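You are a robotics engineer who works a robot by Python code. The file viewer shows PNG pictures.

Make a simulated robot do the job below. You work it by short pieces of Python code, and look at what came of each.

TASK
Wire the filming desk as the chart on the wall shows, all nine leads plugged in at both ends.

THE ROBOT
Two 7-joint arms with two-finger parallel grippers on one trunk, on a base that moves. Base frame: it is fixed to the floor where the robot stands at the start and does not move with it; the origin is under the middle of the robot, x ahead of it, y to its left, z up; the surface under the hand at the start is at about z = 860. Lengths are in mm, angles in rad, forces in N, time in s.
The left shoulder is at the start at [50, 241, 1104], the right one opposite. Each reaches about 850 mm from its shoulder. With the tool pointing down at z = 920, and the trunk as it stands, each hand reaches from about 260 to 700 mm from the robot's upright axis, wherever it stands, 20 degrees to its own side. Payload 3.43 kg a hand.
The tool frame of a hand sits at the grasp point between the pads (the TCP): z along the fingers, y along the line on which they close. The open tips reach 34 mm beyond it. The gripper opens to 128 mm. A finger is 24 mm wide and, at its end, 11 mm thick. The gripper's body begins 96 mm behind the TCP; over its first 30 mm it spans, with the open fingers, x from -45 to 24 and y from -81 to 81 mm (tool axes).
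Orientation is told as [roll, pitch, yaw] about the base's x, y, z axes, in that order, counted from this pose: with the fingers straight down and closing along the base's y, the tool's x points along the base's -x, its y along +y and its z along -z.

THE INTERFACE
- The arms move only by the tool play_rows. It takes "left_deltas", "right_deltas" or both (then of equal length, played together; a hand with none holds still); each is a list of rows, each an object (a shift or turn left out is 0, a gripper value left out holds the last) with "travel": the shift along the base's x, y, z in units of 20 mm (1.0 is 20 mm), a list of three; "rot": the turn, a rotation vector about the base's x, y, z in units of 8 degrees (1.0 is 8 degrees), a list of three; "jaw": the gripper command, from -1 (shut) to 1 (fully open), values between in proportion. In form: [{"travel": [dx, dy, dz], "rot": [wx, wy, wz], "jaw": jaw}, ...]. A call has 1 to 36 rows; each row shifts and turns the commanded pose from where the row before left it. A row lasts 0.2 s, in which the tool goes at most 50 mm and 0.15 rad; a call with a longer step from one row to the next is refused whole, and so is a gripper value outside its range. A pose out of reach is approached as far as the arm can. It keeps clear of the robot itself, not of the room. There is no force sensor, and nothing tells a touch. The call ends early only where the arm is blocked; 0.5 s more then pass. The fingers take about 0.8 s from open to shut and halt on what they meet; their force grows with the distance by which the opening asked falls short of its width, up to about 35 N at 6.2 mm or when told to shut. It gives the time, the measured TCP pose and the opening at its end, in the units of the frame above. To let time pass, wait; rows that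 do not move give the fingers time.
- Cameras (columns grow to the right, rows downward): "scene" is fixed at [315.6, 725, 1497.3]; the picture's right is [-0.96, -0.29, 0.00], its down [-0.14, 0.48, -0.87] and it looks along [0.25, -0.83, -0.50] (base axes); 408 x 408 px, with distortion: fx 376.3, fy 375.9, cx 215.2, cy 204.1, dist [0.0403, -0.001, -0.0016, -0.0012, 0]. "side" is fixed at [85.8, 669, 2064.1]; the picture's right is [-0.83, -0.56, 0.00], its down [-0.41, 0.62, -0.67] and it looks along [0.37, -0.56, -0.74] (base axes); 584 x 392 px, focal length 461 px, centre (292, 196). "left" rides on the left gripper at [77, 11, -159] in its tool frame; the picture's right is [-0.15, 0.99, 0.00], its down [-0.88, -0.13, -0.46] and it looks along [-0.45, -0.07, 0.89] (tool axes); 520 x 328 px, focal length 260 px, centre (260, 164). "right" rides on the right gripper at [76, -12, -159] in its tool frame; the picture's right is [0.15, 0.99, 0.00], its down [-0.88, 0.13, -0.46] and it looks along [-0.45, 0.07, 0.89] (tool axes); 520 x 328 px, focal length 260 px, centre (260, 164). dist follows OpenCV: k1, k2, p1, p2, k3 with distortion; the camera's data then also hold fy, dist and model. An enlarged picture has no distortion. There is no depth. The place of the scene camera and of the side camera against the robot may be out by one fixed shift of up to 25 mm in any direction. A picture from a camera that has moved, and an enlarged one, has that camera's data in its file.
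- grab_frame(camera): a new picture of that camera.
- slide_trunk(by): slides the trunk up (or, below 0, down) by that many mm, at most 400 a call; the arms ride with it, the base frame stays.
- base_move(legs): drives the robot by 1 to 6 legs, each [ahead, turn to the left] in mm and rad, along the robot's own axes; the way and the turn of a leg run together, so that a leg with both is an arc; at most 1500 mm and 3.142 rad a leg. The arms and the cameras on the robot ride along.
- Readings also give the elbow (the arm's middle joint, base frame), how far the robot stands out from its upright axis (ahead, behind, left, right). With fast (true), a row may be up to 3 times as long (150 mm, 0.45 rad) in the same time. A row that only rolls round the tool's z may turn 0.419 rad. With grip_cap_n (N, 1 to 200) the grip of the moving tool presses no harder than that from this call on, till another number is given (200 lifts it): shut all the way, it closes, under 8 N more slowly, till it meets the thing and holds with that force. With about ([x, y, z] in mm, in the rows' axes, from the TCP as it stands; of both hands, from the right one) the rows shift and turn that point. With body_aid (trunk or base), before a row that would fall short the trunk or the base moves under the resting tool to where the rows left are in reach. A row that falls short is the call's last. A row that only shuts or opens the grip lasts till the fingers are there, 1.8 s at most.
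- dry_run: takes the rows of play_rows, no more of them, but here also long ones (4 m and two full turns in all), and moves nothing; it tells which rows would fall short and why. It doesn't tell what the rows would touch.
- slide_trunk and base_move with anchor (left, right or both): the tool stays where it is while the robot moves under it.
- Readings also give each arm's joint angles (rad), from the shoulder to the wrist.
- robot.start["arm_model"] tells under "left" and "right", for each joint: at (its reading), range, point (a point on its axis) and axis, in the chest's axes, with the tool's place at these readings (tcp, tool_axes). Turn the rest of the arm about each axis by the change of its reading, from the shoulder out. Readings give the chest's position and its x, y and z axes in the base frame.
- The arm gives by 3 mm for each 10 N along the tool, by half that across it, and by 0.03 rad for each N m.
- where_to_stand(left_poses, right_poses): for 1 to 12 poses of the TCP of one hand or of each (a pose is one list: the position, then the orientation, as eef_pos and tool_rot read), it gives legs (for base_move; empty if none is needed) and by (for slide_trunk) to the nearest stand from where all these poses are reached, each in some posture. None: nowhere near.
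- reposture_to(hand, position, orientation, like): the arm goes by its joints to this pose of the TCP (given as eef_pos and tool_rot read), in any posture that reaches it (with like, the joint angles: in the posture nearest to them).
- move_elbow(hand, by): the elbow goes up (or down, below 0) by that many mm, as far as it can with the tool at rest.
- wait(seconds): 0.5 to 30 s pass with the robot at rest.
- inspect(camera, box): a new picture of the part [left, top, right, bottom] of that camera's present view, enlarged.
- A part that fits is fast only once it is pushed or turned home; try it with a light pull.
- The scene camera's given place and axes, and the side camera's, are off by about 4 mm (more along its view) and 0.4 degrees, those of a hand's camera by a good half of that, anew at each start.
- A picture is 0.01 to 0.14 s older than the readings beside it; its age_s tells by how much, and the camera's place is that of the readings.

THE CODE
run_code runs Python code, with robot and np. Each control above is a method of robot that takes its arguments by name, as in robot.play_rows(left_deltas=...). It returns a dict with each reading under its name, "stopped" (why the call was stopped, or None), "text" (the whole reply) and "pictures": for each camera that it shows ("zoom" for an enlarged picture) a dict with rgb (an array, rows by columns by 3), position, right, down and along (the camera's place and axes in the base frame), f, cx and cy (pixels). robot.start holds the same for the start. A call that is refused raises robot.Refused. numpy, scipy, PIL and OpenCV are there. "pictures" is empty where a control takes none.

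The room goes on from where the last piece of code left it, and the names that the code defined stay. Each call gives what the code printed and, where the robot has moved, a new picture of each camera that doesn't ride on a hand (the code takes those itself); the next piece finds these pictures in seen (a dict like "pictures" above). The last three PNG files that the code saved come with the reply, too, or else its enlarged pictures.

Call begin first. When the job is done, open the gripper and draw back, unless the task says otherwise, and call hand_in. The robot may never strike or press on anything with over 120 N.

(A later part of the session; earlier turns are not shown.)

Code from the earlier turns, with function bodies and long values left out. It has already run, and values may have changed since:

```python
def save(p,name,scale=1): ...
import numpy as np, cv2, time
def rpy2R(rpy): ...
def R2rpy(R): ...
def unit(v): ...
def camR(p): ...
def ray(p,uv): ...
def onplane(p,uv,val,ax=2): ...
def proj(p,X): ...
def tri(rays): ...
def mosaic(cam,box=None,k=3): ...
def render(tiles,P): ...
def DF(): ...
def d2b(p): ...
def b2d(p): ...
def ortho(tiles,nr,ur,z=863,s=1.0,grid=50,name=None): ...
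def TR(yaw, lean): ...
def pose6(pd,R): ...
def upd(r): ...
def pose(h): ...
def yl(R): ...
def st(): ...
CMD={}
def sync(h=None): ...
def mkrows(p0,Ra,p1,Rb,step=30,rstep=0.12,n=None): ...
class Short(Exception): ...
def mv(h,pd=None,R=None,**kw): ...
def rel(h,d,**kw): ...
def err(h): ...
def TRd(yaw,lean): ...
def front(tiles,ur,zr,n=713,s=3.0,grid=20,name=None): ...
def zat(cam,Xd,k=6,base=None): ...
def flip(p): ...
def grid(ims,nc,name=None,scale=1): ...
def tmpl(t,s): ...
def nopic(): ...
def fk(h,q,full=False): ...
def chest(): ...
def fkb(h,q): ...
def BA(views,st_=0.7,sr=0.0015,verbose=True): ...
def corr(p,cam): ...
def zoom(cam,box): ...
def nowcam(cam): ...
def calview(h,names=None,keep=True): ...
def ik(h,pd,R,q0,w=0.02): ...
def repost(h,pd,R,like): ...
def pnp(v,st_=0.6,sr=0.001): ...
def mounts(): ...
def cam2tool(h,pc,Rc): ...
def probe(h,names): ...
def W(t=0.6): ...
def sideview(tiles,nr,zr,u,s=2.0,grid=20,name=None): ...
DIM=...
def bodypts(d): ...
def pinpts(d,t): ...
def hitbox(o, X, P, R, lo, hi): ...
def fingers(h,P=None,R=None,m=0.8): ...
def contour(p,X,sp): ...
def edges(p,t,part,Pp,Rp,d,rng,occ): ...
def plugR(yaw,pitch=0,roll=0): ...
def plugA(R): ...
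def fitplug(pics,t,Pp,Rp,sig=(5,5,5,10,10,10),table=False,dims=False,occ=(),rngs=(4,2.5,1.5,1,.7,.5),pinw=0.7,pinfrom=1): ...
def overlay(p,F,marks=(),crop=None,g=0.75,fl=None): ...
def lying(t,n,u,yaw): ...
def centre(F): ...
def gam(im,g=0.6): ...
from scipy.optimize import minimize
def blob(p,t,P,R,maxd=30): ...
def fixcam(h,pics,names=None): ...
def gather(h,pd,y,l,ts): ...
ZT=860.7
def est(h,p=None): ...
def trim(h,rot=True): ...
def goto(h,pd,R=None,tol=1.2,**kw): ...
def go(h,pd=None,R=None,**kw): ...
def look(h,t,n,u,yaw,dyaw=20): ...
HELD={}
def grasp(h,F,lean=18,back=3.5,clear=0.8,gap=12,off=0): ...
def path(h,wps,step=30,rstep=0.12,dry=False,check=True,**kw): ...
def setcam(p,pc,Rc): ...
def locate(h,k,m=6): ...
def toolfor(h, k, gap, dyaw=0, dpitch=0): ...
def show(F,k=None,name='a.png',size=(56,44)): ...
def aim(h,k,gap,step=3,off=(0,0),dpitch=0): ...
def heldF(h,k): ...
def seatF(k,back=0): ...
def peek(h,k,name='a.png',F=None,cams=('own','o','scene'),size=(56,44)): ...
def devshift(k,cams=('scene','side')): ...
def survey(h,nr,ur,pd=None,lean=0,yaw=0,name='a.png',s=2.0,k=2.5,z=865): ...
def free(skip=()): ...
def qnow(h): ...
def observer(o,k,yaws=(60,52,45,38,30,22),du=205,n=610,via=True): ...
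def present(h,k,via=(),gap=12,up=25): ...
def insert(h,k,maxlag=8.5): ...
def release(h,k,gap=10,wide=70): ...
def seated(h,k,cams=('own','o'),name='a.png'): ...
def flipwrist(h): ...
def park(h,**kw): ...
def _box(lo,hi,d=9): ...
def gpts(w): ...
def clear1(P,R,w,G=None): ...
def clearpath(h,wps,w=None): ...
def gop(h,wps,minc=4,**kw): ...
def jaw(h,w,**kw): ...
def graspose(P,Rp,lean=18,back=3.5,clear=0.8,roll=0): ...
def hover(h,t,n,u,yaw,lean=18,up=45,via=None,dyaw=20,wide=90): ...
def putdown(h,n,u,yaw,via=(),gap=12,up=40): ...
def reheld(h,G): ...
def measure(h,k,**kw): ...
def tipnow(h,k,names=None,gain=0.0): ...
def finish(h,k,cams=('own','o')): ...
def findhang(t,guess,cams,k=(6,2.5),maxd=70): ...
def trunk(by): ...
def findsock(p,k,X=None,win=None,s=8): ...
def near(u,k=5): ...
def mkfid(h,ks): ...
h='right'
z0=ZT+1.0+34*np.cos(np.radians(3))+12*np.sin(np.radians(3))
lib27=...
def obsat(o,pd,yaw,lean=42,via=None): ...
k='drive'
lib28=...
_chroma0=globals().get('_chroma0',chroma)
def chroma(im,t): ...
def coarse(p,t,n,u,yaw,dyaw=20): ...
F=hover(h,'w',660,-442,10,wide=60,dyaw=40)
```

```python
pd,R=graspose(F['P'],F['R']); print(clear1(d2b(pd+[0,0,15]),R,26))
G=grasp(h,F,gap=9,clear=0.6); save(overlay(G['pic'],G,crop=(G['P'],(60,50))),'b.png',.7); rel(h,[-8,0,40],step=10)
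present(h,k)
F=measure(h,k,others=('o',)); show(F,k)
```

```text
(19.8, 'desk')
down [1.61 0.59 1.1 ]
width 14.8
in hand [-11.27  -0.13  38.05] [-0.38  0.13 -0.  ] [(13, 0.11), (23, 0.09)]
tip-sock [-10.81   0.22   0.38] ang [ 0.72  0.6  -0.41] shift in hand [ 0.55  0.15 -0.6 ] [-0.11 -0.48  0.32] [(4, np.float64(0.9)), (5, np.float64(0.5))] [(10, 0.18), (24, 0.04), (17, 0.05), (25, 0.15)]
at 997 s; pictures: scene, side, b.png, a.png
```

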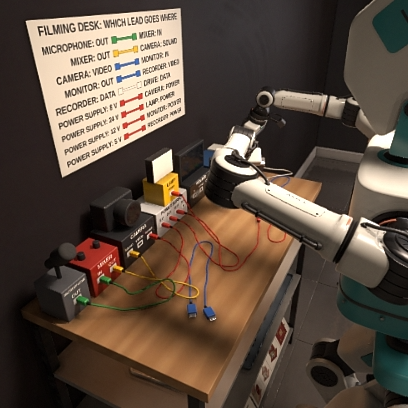

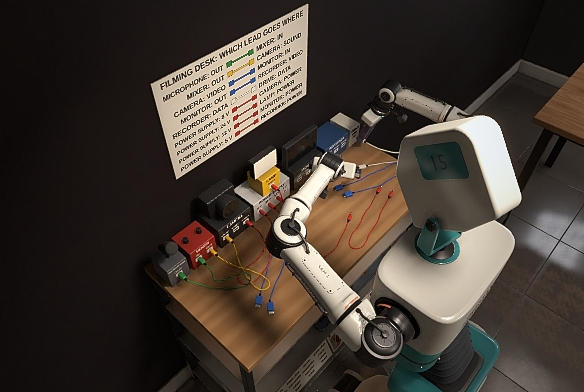

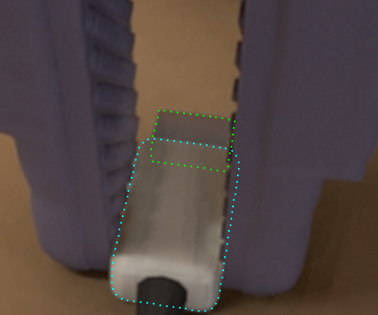

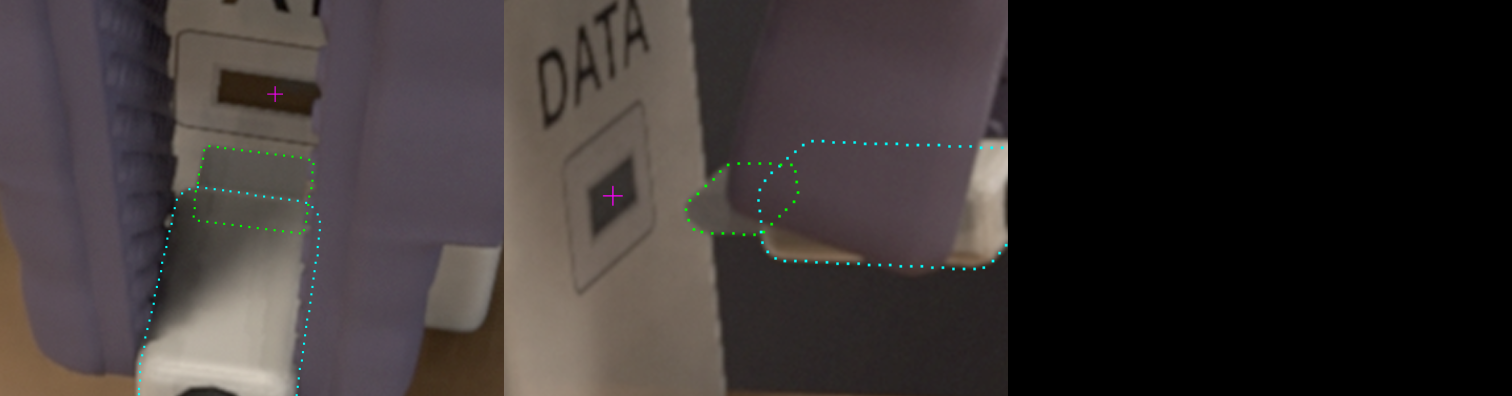

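```python
ok=finish(h,k)
if ok:
    go(h,[600,-420,1010],TRd(0,10)); im=survey('right',(480,730),(-560,-250),pd=[540,-400,1060],lean=4,s=2.3,name='b.png')
```

```text
(-6.8 -0.1 0.5|0.2|4) (-4.6 -0.1 -0.5|-0.4|4) (-1.7 0.4 0.3|-0.1|4) (0.6 0.3 -0.0|-0.9|4) (2.2 -0.4 0.0|-1.1|4) (2.8 -0.6 -0.1|-2.5|4) (3.4 -0.5 0.1|-3.9|4) (4.9 -0.4 0.1|-5.1|4) (7.8 -0.3 -0.1|-4.2|4) (9.0 -0.4 -0.0|-5.0|4) (9.2 -0.4 -0.2|-6.6|4) (9.2 -0.3 -0.1|1.4|4) (9.0 -0.4 0.1|-0.5|4) home 9.15 of 9.05 holds
drive seat [-0.97 -0.12  0.05] [ 0.58 -1.09 -3.61] [(10, 0.12), (42, 0.04)]
at 1023 s; pictures: scene, side, a.png, b.png
```

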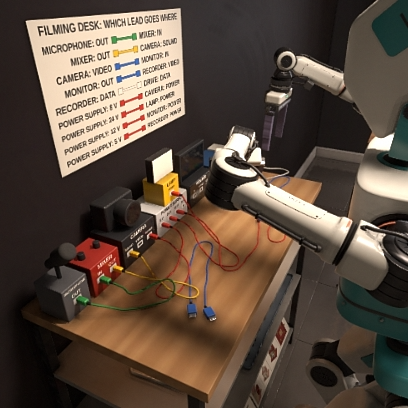

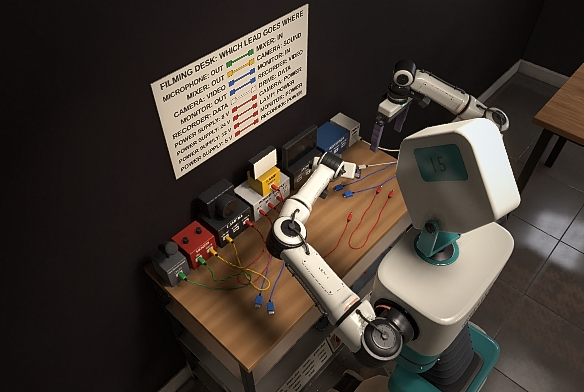

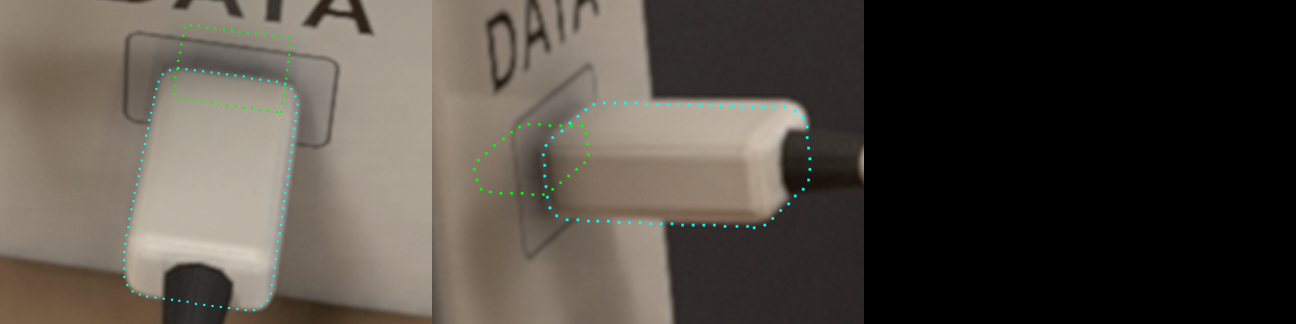

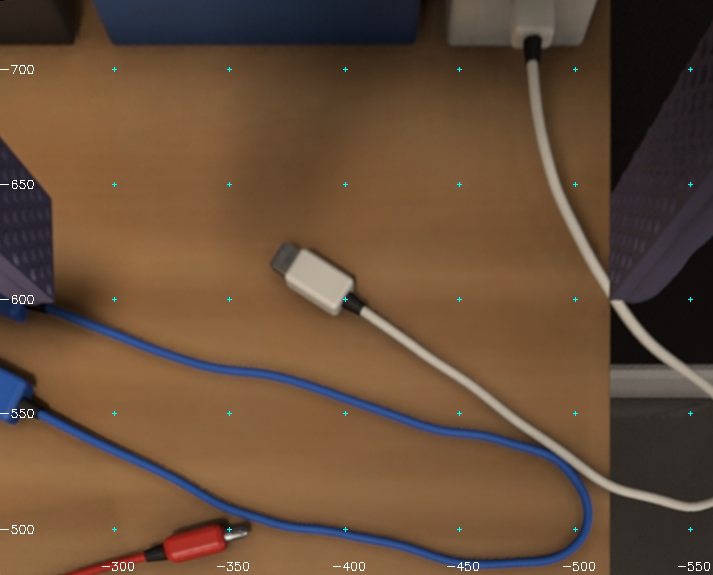

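```python
k='recdat'
go('left',[590,-170,980],TRd(-60,42))
F=hover(h,'w',608,-389,57,wide=60)
o1=overlay(F['pic'],F,crop=(F['P'],(60,50)))
if F['iou']>.78:
    G=grasp(h,F,gap=9,clear=0.6,back=4); grid([o1,overlay(G['pic'],G,crop=(G['P'],(60,50)))],2,'b.png',.6); rel(h,[0,0,40],step=10)
    present(h,k)
    F=measure(h,k,others=('o',)); show(F,k)
else: save(o1,'b.png')
```

```text
clearance at the grasp (24.8, 'desk') (4.8, 'desk')
right dry: every row is in reach
plug w [ 608.   -387.37  865.69] 56.5 iou 0.90 [(67, 0.09), (34, 0.08)]
down [-0.35  0.33  1.17]
width 14.7
in hand [-15.82   0.29  39.84] [-1.34  0.06 -0.02] [(6, 0.12), (23, 0.06)]
tip-sock [-12.44   0.23  -0.53] ang [ 0.31  0.91 -0.03] shift in hand [ 0.3   0.13 -0.18] [-0.21 -0.87  0.41] [(4, np.float64(0.8)), (6, np.float64(0.9))] [(20, 0.07), (23, 0.06), (2, 1.01), (32, 0.1)]
at 1040 s; pictures: scene, side, b.png, a.png
```

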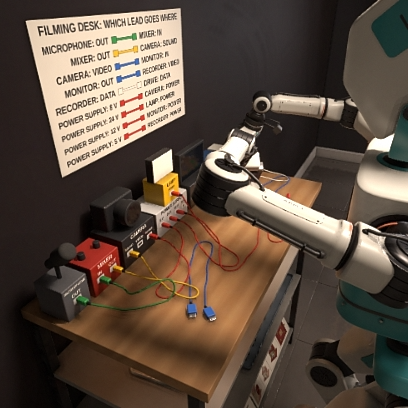

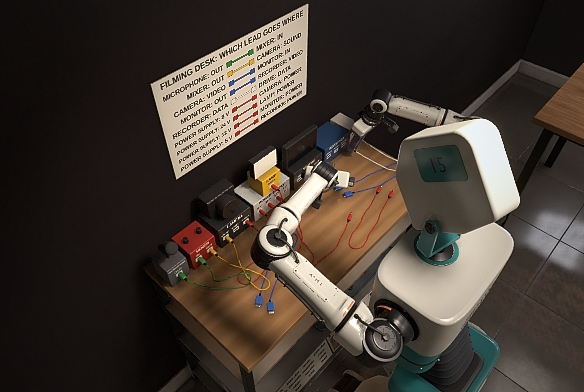

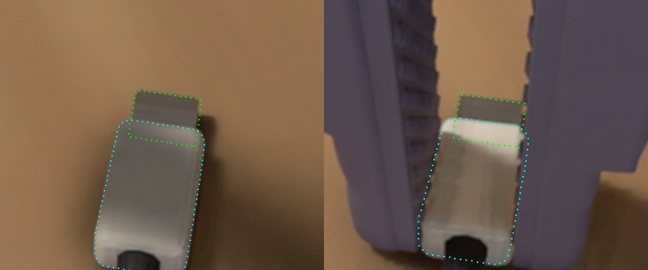

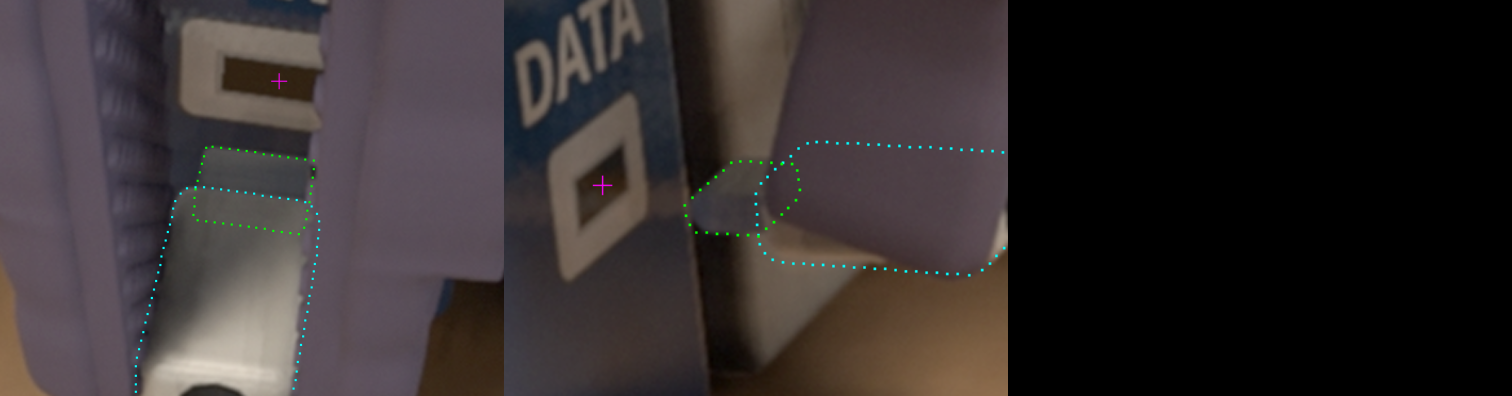

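```python
if finish(h,k):
    gop('left',[([560,-100,1060],TRd(-45,35)),([520,120,1100],TRd(-15,25))]); park('left')
    go(h,[600,-400,1020],TRd(0,10)); im=survey('right',(370,730),(-540,-20),pd=[490,-280,1120],lean=4,s=2.2,name='b.png')
```

```text
(-5.7 0.2 -0.1|1.3|3) (-4.4 -0.3 0.4|-0.2|3) (-2.2 -0.3 0.3|-0.7|3) (1.2 0.1 0.1|-0.2|3) (2.7 0.0 0.2|-0.5|3) (3.4 -0.2 0.3|-1.6|3) (5.2 0.1 -0.2|-2.7|3) (5.5 -0.2 0.3|-5.3|3) (9.3 -0.1 0.4|-3.7|3) (9.5 -0.1 0.3|-5.4|3) (9.6 -0.0 0.2|1.6|3) (9.4 -0.1 0.2|-0.5|3) home 9.47 of 9.05 holds
recdat seat [-1.32 -0.13  0.14] [ 0.86 -4.42 -3.6 ] [(45, 0.05), (40, 0.12)]
at 1072 s; pictures: scene, side, a.png, b.png
```

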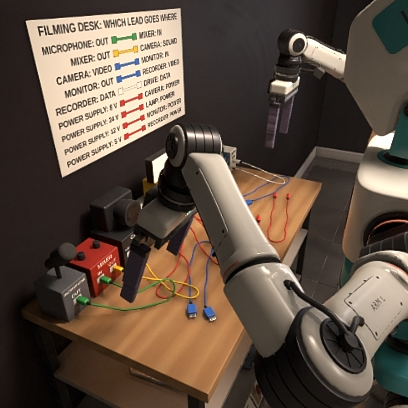

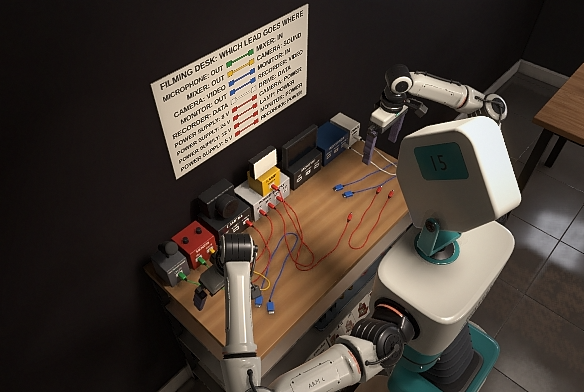

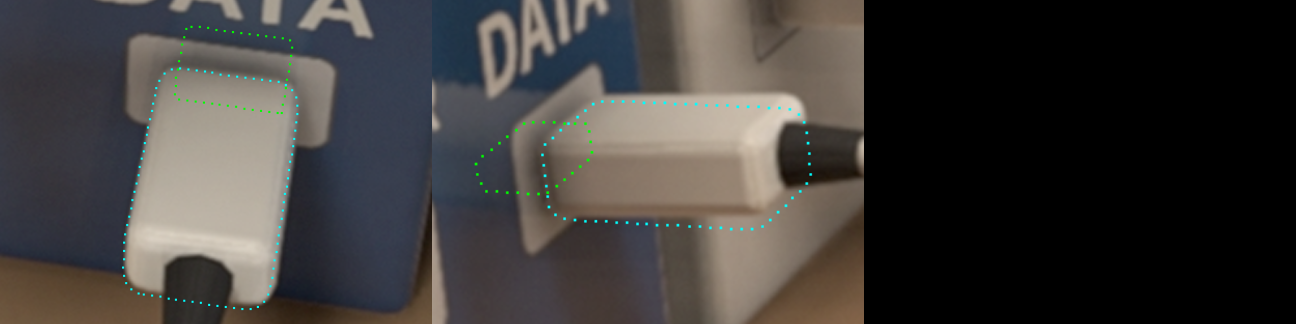

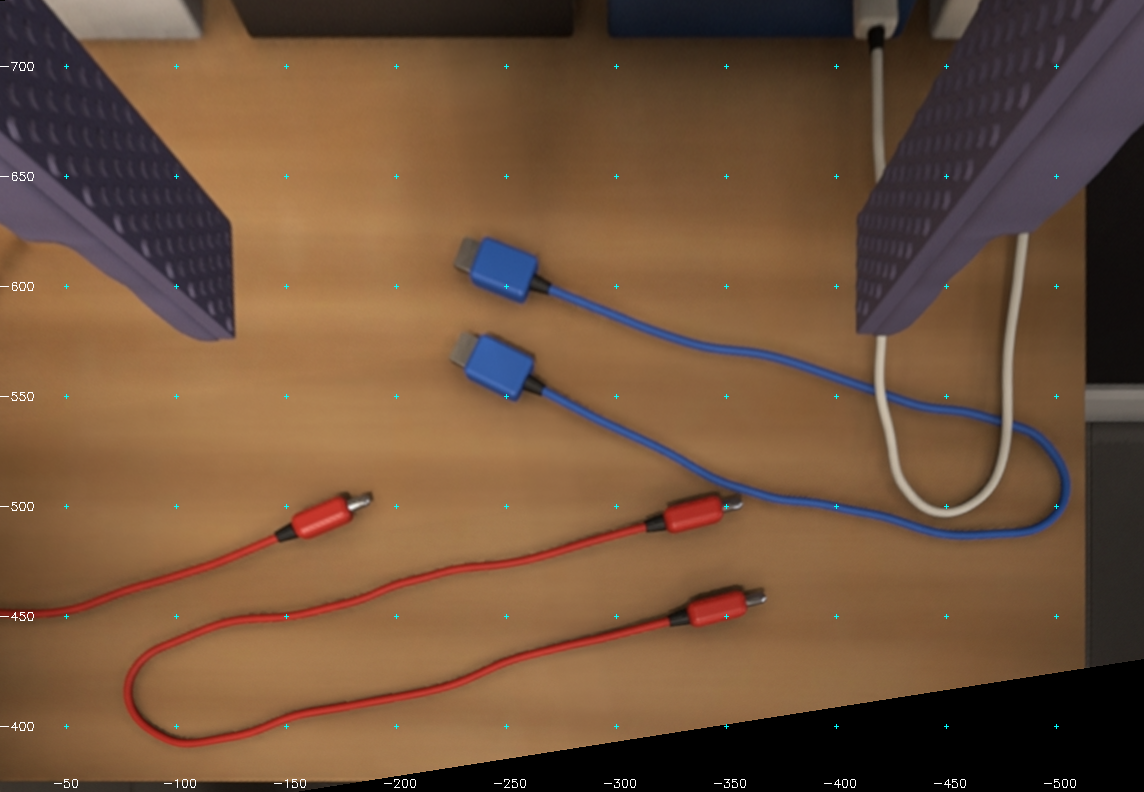

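```python
lib29=r'''
def pick(h,t,n,u,yaw,via=None,wide=60,gap=9,up=40,lean=18,name='b.png',dyaw=20):
    F=hover(h,t,n,u,yaw,wide=wide,via=via,lean=lean,dyaw=dyaw); o1=overlay(F['pic'],F,crop=(F['P'],(60,50)))
    if F['iou']<(.78 if t in 'wb' else .66) or F['q'][0][0]<45 or F['q'][0][1]>.22: save(o1,name); raise Short('poor fit')
    G=grasp(h,F,gap=gap,clear=0.6,back=4,lean=lean); grid([o1,overlay(G['pic'],G,crop=(G['P'],(60,50)))],2,name,.55); rel(h,[0,0,up],step=10); return G
'''
exec(lib29)
k='recvid'
G=pick(h,'b',608,-248,68,via=[([560,-270,1020],TRd(50,18))])
present(h,k)
obsat('left',[590,-130,985],-55)
F=measure(h,k,others=('o',)); show(F,k)
```

```text
clearance at the grasp (24.8, 'desk') (4.8, 'desk')
right dry: every row is in reach
plug b [ 605.66 -248.39  866.18] 67.9 iou 0.88 [(91, 0.18), (36, 0.03)]
down [ 1.76 -0.19 -0.08]
width 18.6
in hand [-14.29  -0.23  37.67] [ 1.22 -0.04  0.02] [(29, 0.25), (33, 0.08)]
left dry: every row is in reach
tip-sock [-12.3   -1.08   0.94] ang [-0.06  0.65  0.11] shift in hand [ 0.17  0.33 -0.11] [-0.02 -0.55 -0.25] [(5, np.float64(0.9)), (5, np.float64(0.4))] [(29, 0.06), (33, 0.04), (7, 0.06), (9, 0.53)]
at 1095 s; pictures: scene, side, b.png, a.png
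```

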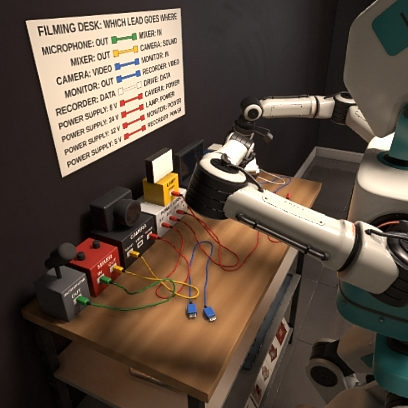

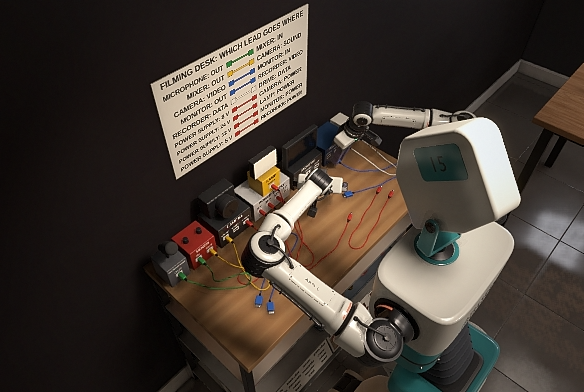

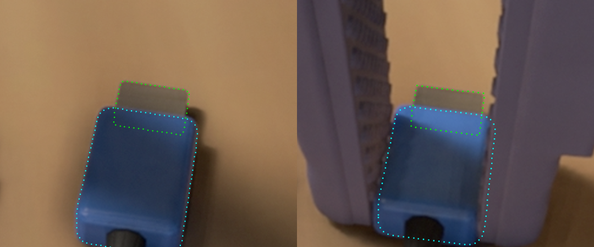

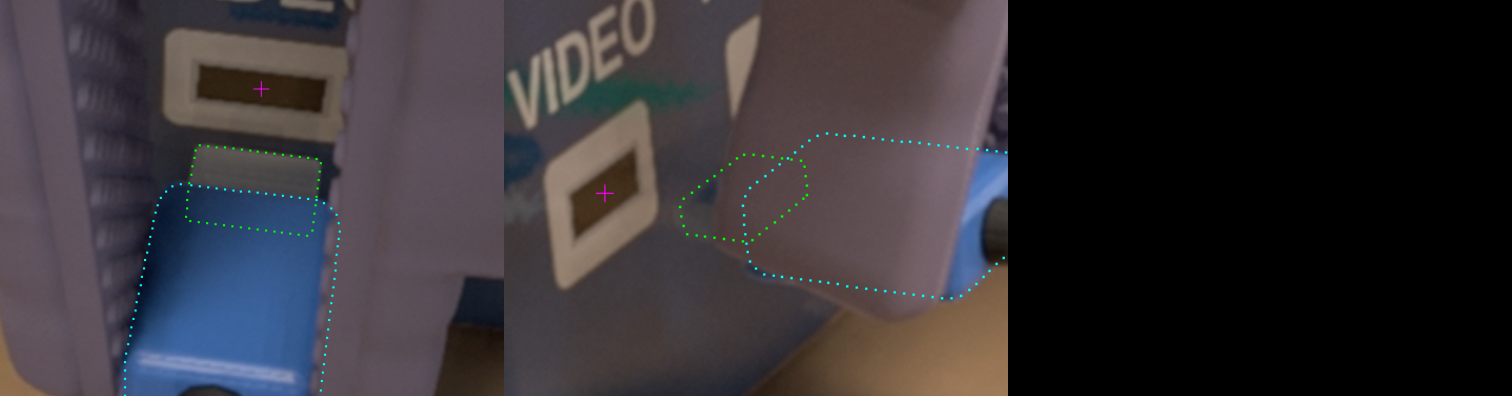

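```python
if finish(h,k):
    go('left',[570,-40,1040],TRd(-50,42))
    k='monout'; G=pick(h,'b',563,-246,62,via=[([580,-290,1010],TRd(30,18))],dyaw=40)
    present(h,k)
    obsat('left',[560,-70,1000],-48,via=[])
    F=measure(h,k,others=('o',)); show(F,k,'c.png')
```

```text
(-6.1 0.7 -0.5|0.9|5) (-4.3 -0.7 0.4|-0.2|5) (-1.2 -0.2 -0.6|0.4|5) (1.1 0.6 0.3|-0.4|5) (2.3 0.6 0.3|-1.2|5) (3.3 0.3 0.3|-2.0|5) (4.4 0.3 0.4|-3.7|5) (7.4 0.2 0.3|-3.6|5) (8.9 0.2 0.4|-4.2|5) (9.0 0.2 0.2|-5.8|5) (9.0 0.2 0.4|1.4|5) (9.0 0.2 0.3|-0.3|5) home 9.03 of 9.2 holds
recvid seat [-0.03  0.14  0.2 ] [-0.97 -0.94 -1.24] [(87, 0.11), (76, 0.08)]
clearance at the grasp (24.8, 'desk') (4.8, 'desk')
right dry: every row is in reach
plug b [ 562.33 -244.91  866.2 ] 63.3 iou 0.88 [(91, 0.09), (37, 0.04)]
down [-0.   -0.74 -0.01]
width 19.1
in hand [-15.24   0.24  38.59] [-1.45 -0.03 -0.01] [(30, 0.3), (33, 0.07)]
left dry: every row is in reach
tip-sock [-14.06  -0.35   2.47] ang [ 0.59  0.5  -0.13] shift in hand [-0.89 -0.07  1.  ] [-0.18 -0.48  0.51] [(4, np.float64(1.7)), (3, np.float64(0.3))] [(31, 0.1), (33, 0.03), (7, 0.04), (11, 0.4)]
at 1135 s; pictures: scene, side, a.png, b.png, c.png
```

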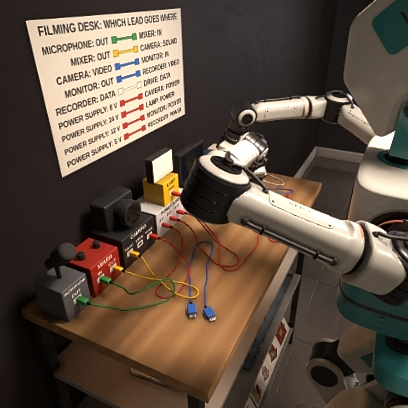

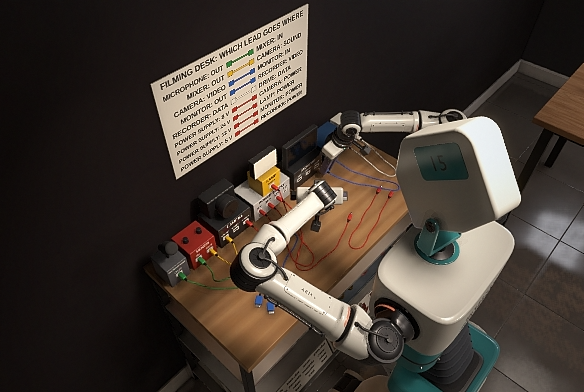

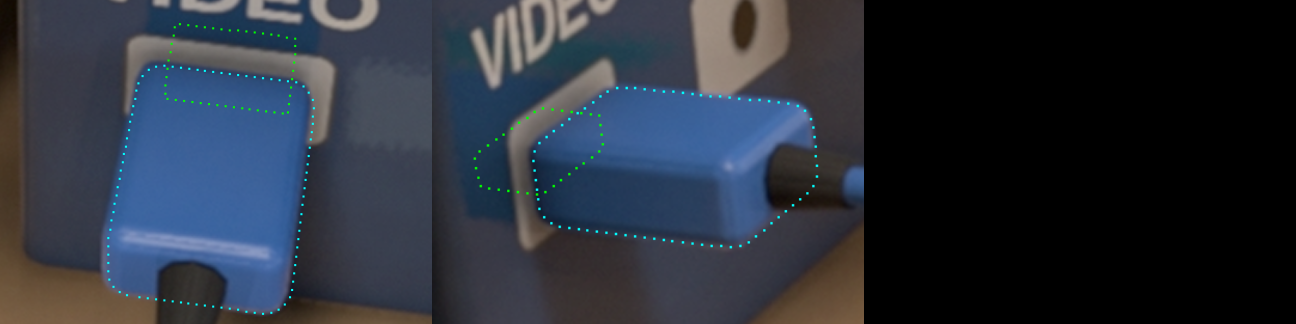

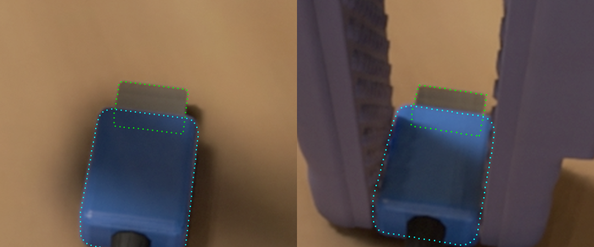

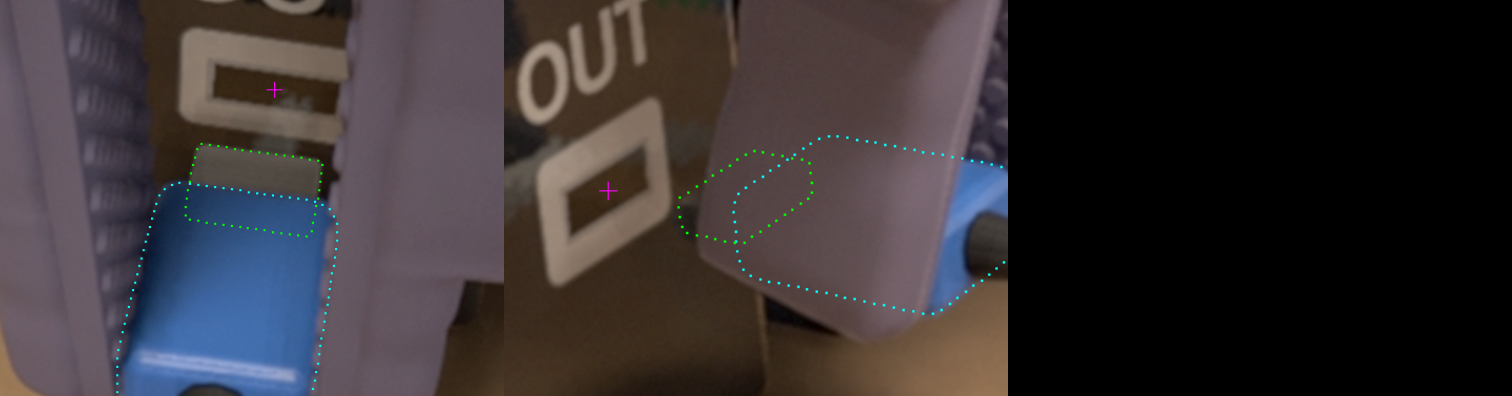

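```python
if finish(h,k):
    gop('left',[([540,60,1080],TRd(-35,35))]); go('left',[550,200,1010],TRd(-10,40))
    k='monpow'; G=pick(h,'r',495,-166,-67,via=[([560,-220,1020],TRd(-30,18))],dyaw=30)
    present(h,k,via=[([570,-190,965],TRd(-25,18))])
    F=measure(h,k,others=('scene','side')); show(F,k,'c.png')
```

```text
(-8.0 0.2 0.2|-0.9|5) (-4.1 -0.1 1.1|0.2|5) (-1.2 -0.2 -0.1|0.4|5) (0.7 0.4 0.7|-0.9|5) (2.2 0.3 0.7|-1.2|5) (3.5 0.0 0.7|-1.9|5) (4.4 0.1 0.7|-3.7|5 !2.0) (7.5 0.1 0.6|-3.7|5 !2.0) (8.6 0.1 0.6|-4.5|5) (8.7 0.0 0.6|-6.3|5) (8.7 0.0 0.7|1.4|5) (8.7 0.1 0.7|-0.5|5) home 8.71 of 9.2 holds
monout seat [0.02 0.07 0.1 ] [ 0.4  -0.74 -3.5 ] [(86, 0.09), (77, 0.12)]
clearance at the grasp (24.8, 'desk') (4.8, 'desk')
right dry: every row is in reach
plug r [ 493.75 -165.61  866.58] -67.7 iou 0.75 [(68, 0.08), (21, 0.13)]
down [ 1.73  0.14 -0.3 ]
width 10.8
in hand [-17.1   -0.21  37.95] [-2.18 -0.02  0.  ] [(9, 0.07), (9, 0.37)]
tip-sock [-8.89 -0.46 -1.19] ang [ 0.07 -0.17 -0.1 ] shift in hand [ 0.32  0.26 -0.57] [-0.01  0.12  0.25] [(4, np.float64(2.0))] [(11, 0.04), (10, 0.13), (0, None), (14, 0.51), (0, None), (11, 0.08)]
at 1176 s; pictures: scene, side, a.png, b.png, c.png
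```

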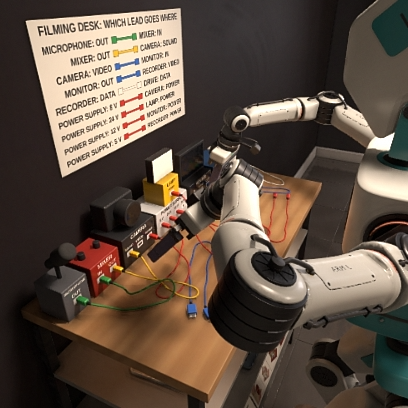

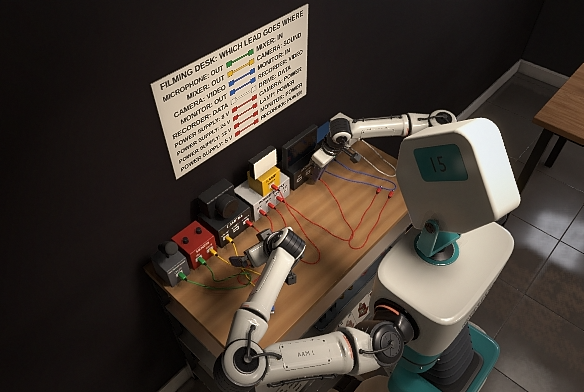

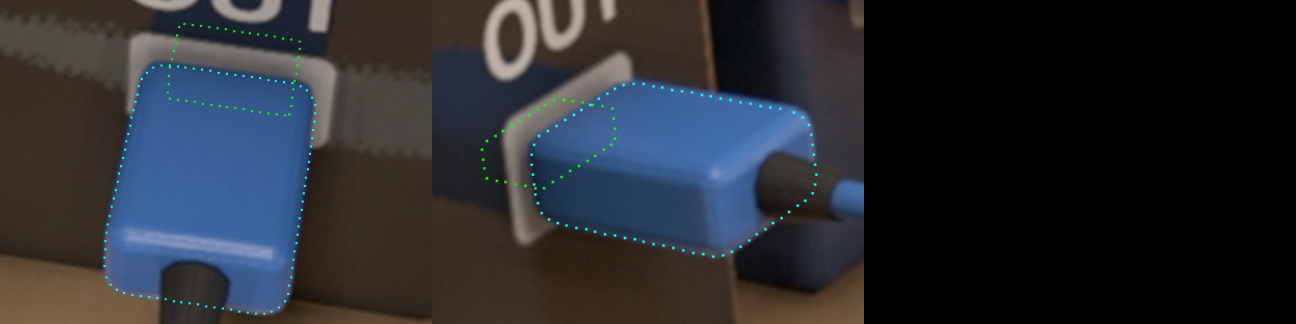

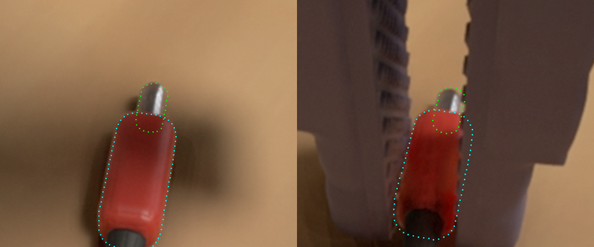

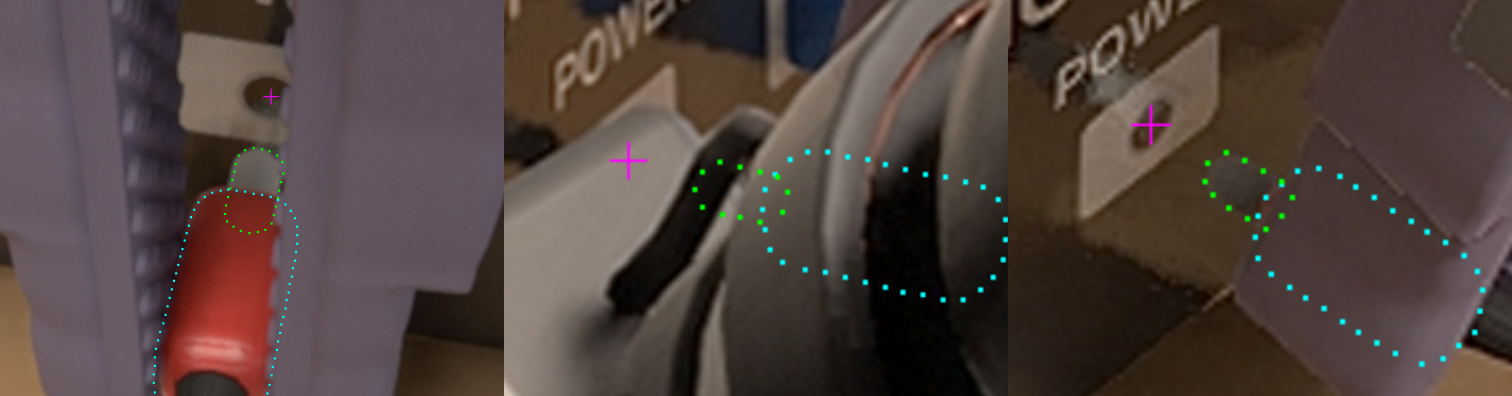

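```python
go('left',[530,240,965],TRd(0,42)); W()
reheld(h,G); F=measure(h,k,others=('scene','side')); show(F,k,'c.png')
```

```text
tip-sock [-8.93 -0.47 -1.01] ang [ 0.03 -0.11 -0.11] shift in hand [ 0.26  0.27 -0.49] [-0.01  0.07  0.22] [(4, np.float64(2.0))] [(11, 0.05), (10, 0.14), (5, 0.15), (14, 0.46), (0, None), (11, 0.06)]
at 1178 s; pictures: scene, side, c.png
```

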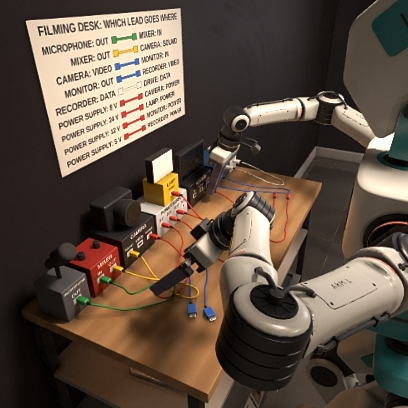

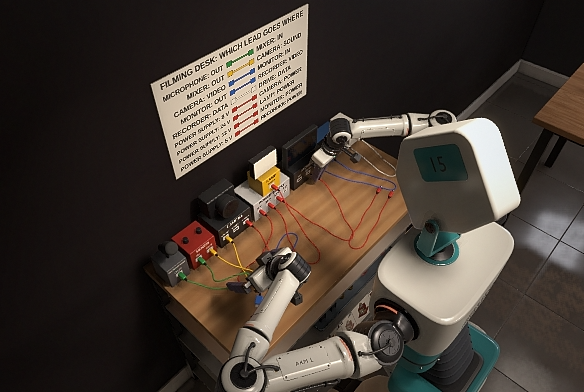

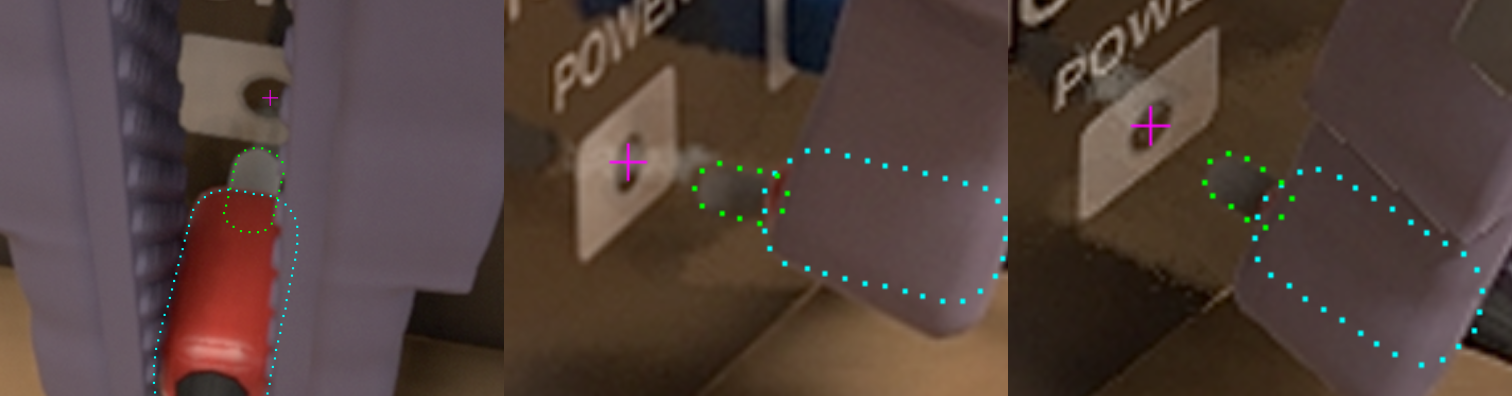

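```python
if finish(h,k,cams=('own','scene')):
    go(h,[590,-230,1020],TRd(0,10)); im=survey('right',(370,730),(-540,-20),pd=[480,-260,1120],lean=4,s=2.0,name='b.png')
```

```text
(-7.5 -0.9 -0.0|-0.5|4 !2.1) (-5.8 0.0 -0.2|-1.5|4 !2.1) (-3.3 -0.3 0.7|-2.0|4) (-0.7 0.1 0.6|-2.4|4 !2.1) (1.6 -0.3 0.2|-1.8|4) (2.9 -0.3 0.2|-2.5|4) (4.0 -0.3 0.1|-3.3|4 !2.2) (5.3 -0.3 0.1|-4.7|4) (5.9 -0.3 0.1|-6.1|4) (9.3 -0.2 -0.1|-4.8|4) (9.3 -0.2 -0.2|-6.5|4 !2.2) (9.4 -0.2 -0.1|1.6|4 !2.2) (9.4 -0.2 -0.1|-0.5|4 !2.2) home 9.33 of 9.35 holds
monpow seat [-0.47 -0.23  0.12] [ 1.86 -3.38 -4.54] [(61, 0.08), (54, 0.11)]
at 1205 s; pictures: scene, side, a.png, b.png
```

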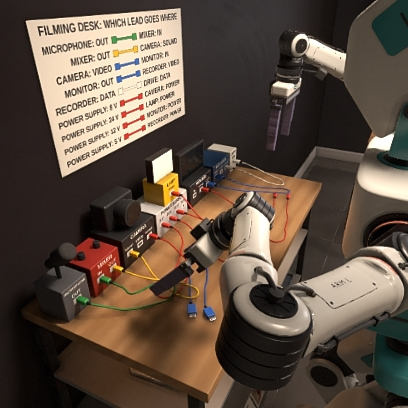

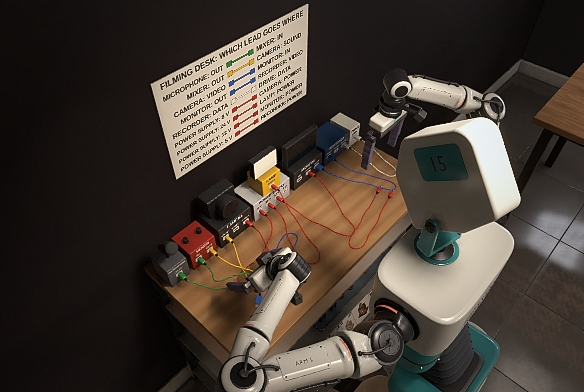

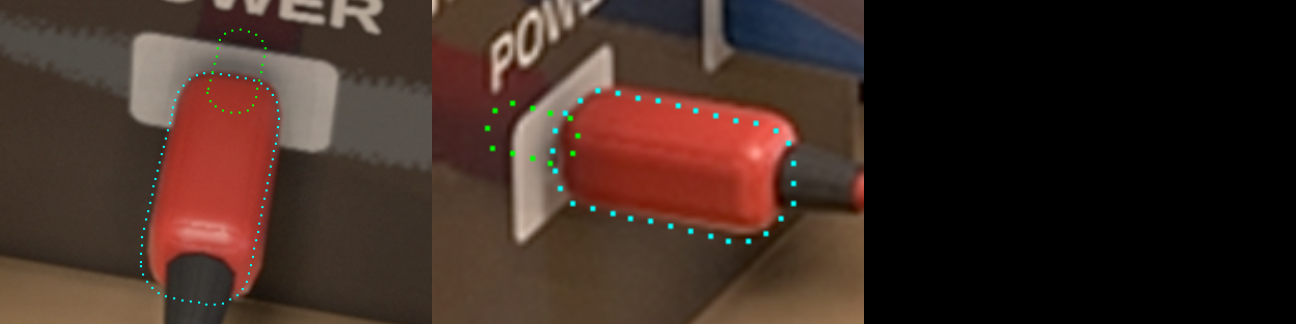

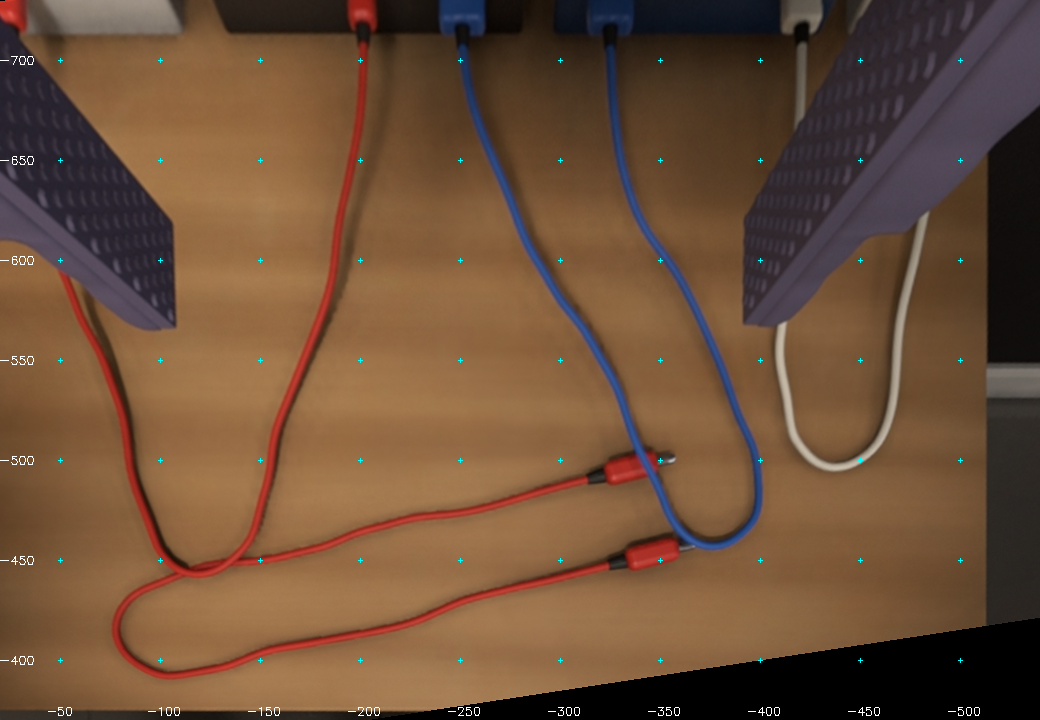

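```python
go('left',[530,300,1020],TRd(0,30))
jaw(h,0); R=TRd(0,3)
wps=[([450,-140,1020],R),([417,-110,z0+25],R)]
if path(h,wps+[([417,-110,z0],R),([409,-15,z0],R)],dry=True):
    gop(h,wps); W(); trim(h); goto(h,np.array([417,-110,z0+10]),R); trim(h); mv(h,[417,-110,z0+2],R,step=3); W(); trim(h,False); mv(h,[417,-110,z0],R,step=3); W(); print(b2d(est(h)[0]))
    for u,n in [(-80,413),(-45,410),(-15,409)]:
        mv(h,[n,u,z0],R,step=8); W(.5); P=b2d(est(h)[0]); print(P); CMD[h]=(CMD[h][0]+[0,0,.6*(P[2]-z0)],CMD[h][1])
    rel(h,[2,-5,0]); rel(h,[0,0,50],step=10); go(h,[450,-150,1020],TRd(0,8))
    im=survey('right',(370,620),(-420,60),pd=[460,-190,1100],lean=4,s=2.0,name='a.png')
```

```text
right dry: every row is in reach
[ 418.34 -109.11  896.58]
[414.19 -80.27 895.65]
[411.01 -45.24 895.45]
[409.02 -16.05 896.59]
at 1226 s; pictures: scene, side, a.png
```

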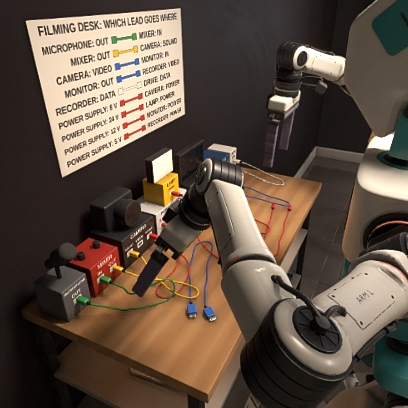

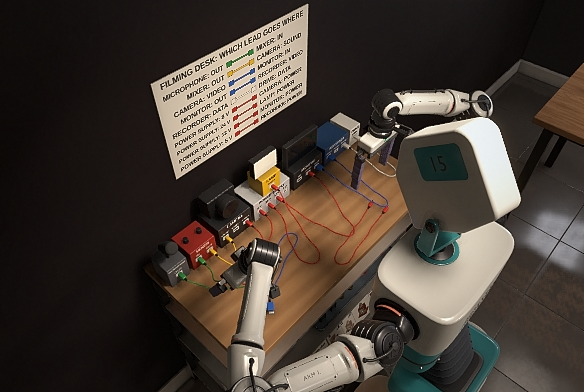

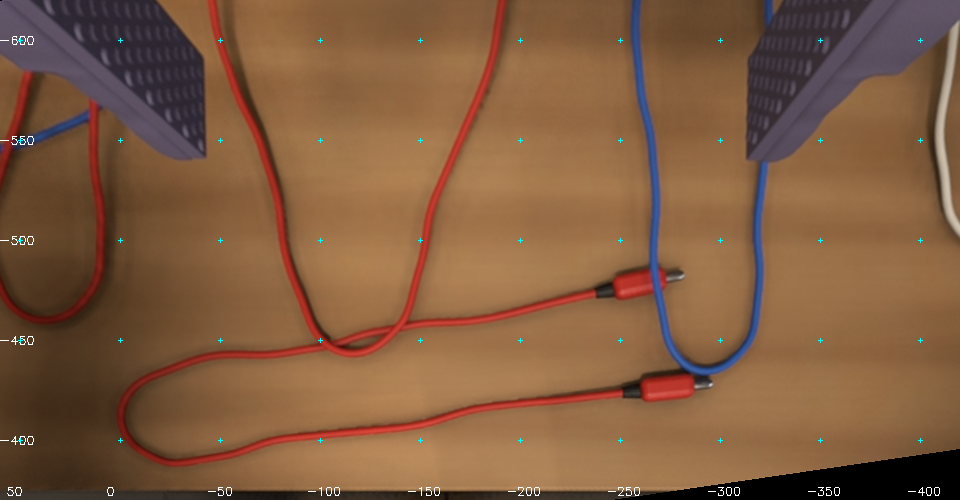

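```python
jaw(h,0); R=TRd(0,3); z1=z0+0.5
wps=[([500,-235,1000],R),([514,-238,z1+25],R)]
gop(h,wps); W(); trim(h); goto(h,np.array([514,-238,z1+8]),R); trim(h); mv(h,[514,-238,z1],R,step=3); W(); print(b2d(est(h)[0]))
for u,n in [(-290,514),(-340,516)]:
    mv(h,[n,u,z1],R,step=6); W(.5); P=b2d(est(h)[0]); print(P); CMD[h]=(CMD[h][0]+[0,0,.6*(P[2]-z1)],CMD[h][1])
rel(h,[0,25,0],step=5); rel(h,[0,0,50],step=10); go(h,[480,-280,1020],TRd(0,8))
im=survey('right',(370,620),(-480,0),pd=[460,-270,1100],lean=4,s=2.0,name='a.png')
```

```text
[ 514.14 -236.98  896.79]
[ 514.82 -289.01  897.26]
[ 517.52 -338.94  897.16]
at 1246 s; pictures: scene, side, a.png
```

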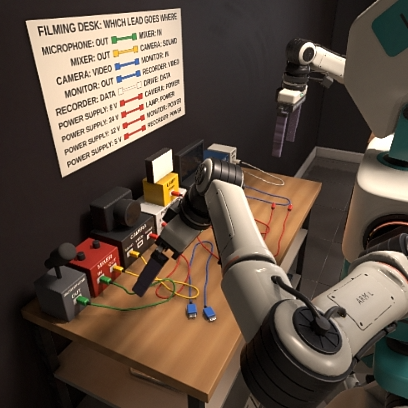

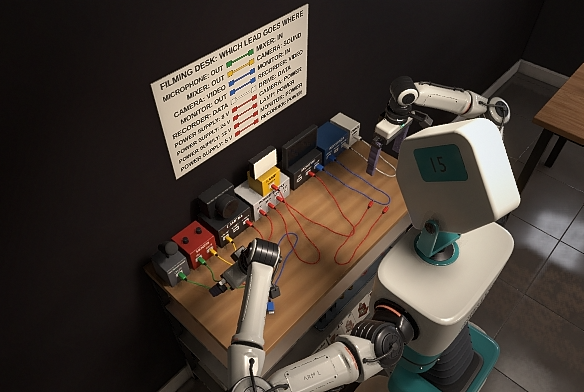

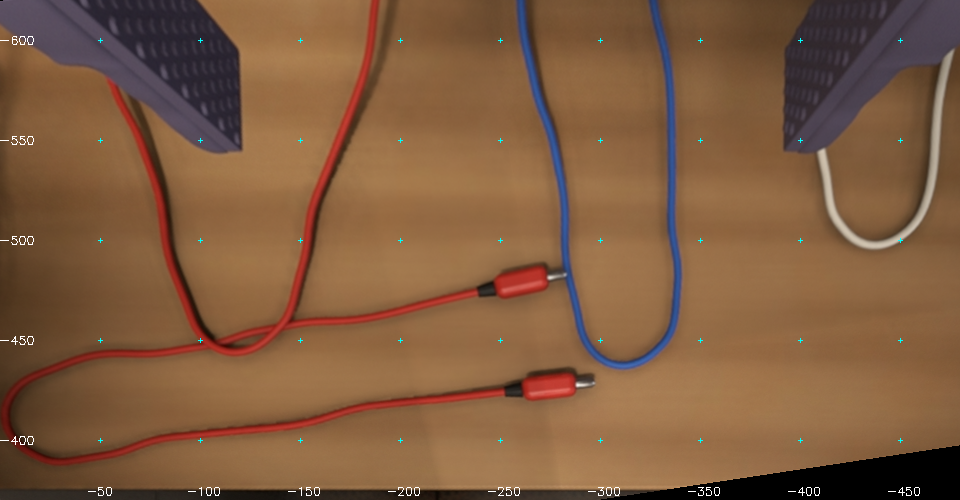

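```python
k='v5'
go('left',[530,240,965],TRd(0,42))
F=hover(h,'r',480,-261,-80,wide=60,via=[([470,-250,1020],TRd(-50,18))]); o1=overlay(F['pic'],F,crop=(F['P'],(60,50)))
G=grasp(h,F,gap=9,clear=.6,back=4); grid([o1,overlay(G['pic'],G,crop=(G['P'],(60,50)))],2,'b.png',.55)
rel(h,[-3,15,3],step=5); rel(h,[-20,10,35],step=10)
gop(h,[([400,-190,990],TRd(-70,18)),([400,-130,1070],TRd(-45,18))],step=12); W(); z=zoom('side',[270,170,420,290]); save(z,'a.png',1.2)
present(h,k,via=[([520,-110,1020],TRd(-10,18))])
F=measure(h,k,others=('scene','side')); show(F,k,'c.png')
```

```text
clearance at the grasp (24.8, 'desk') (4.8, 'desk')
right dry: every row is in reach
plug r [ 476.93 -260.26  866.6 ] -78.2 iou 0.83 [(68, 0.06), (21, 0.18)]
down [-0.16 -0.23  0.22]
width 10.8
in hand [-15.36   0.    37.52] [-0.55 -0.02  0.  ] [(10, 0.17), (10, 0.09)]
tip-sock [-11.95   1.19  -0.3 ] ang [0.68 0.46 0.29] shift in hand [-0.27  0.24  0.02] [-0.01 -0.41  0.33] [(4, np.float64(0.8))] [(10, 0.05), (11, 0.11), (0, None), (14, 0.15), (0, None), (3, 0.37)]
at 1272 s; pictures: scene, side, b.png, a.png, c.png
```

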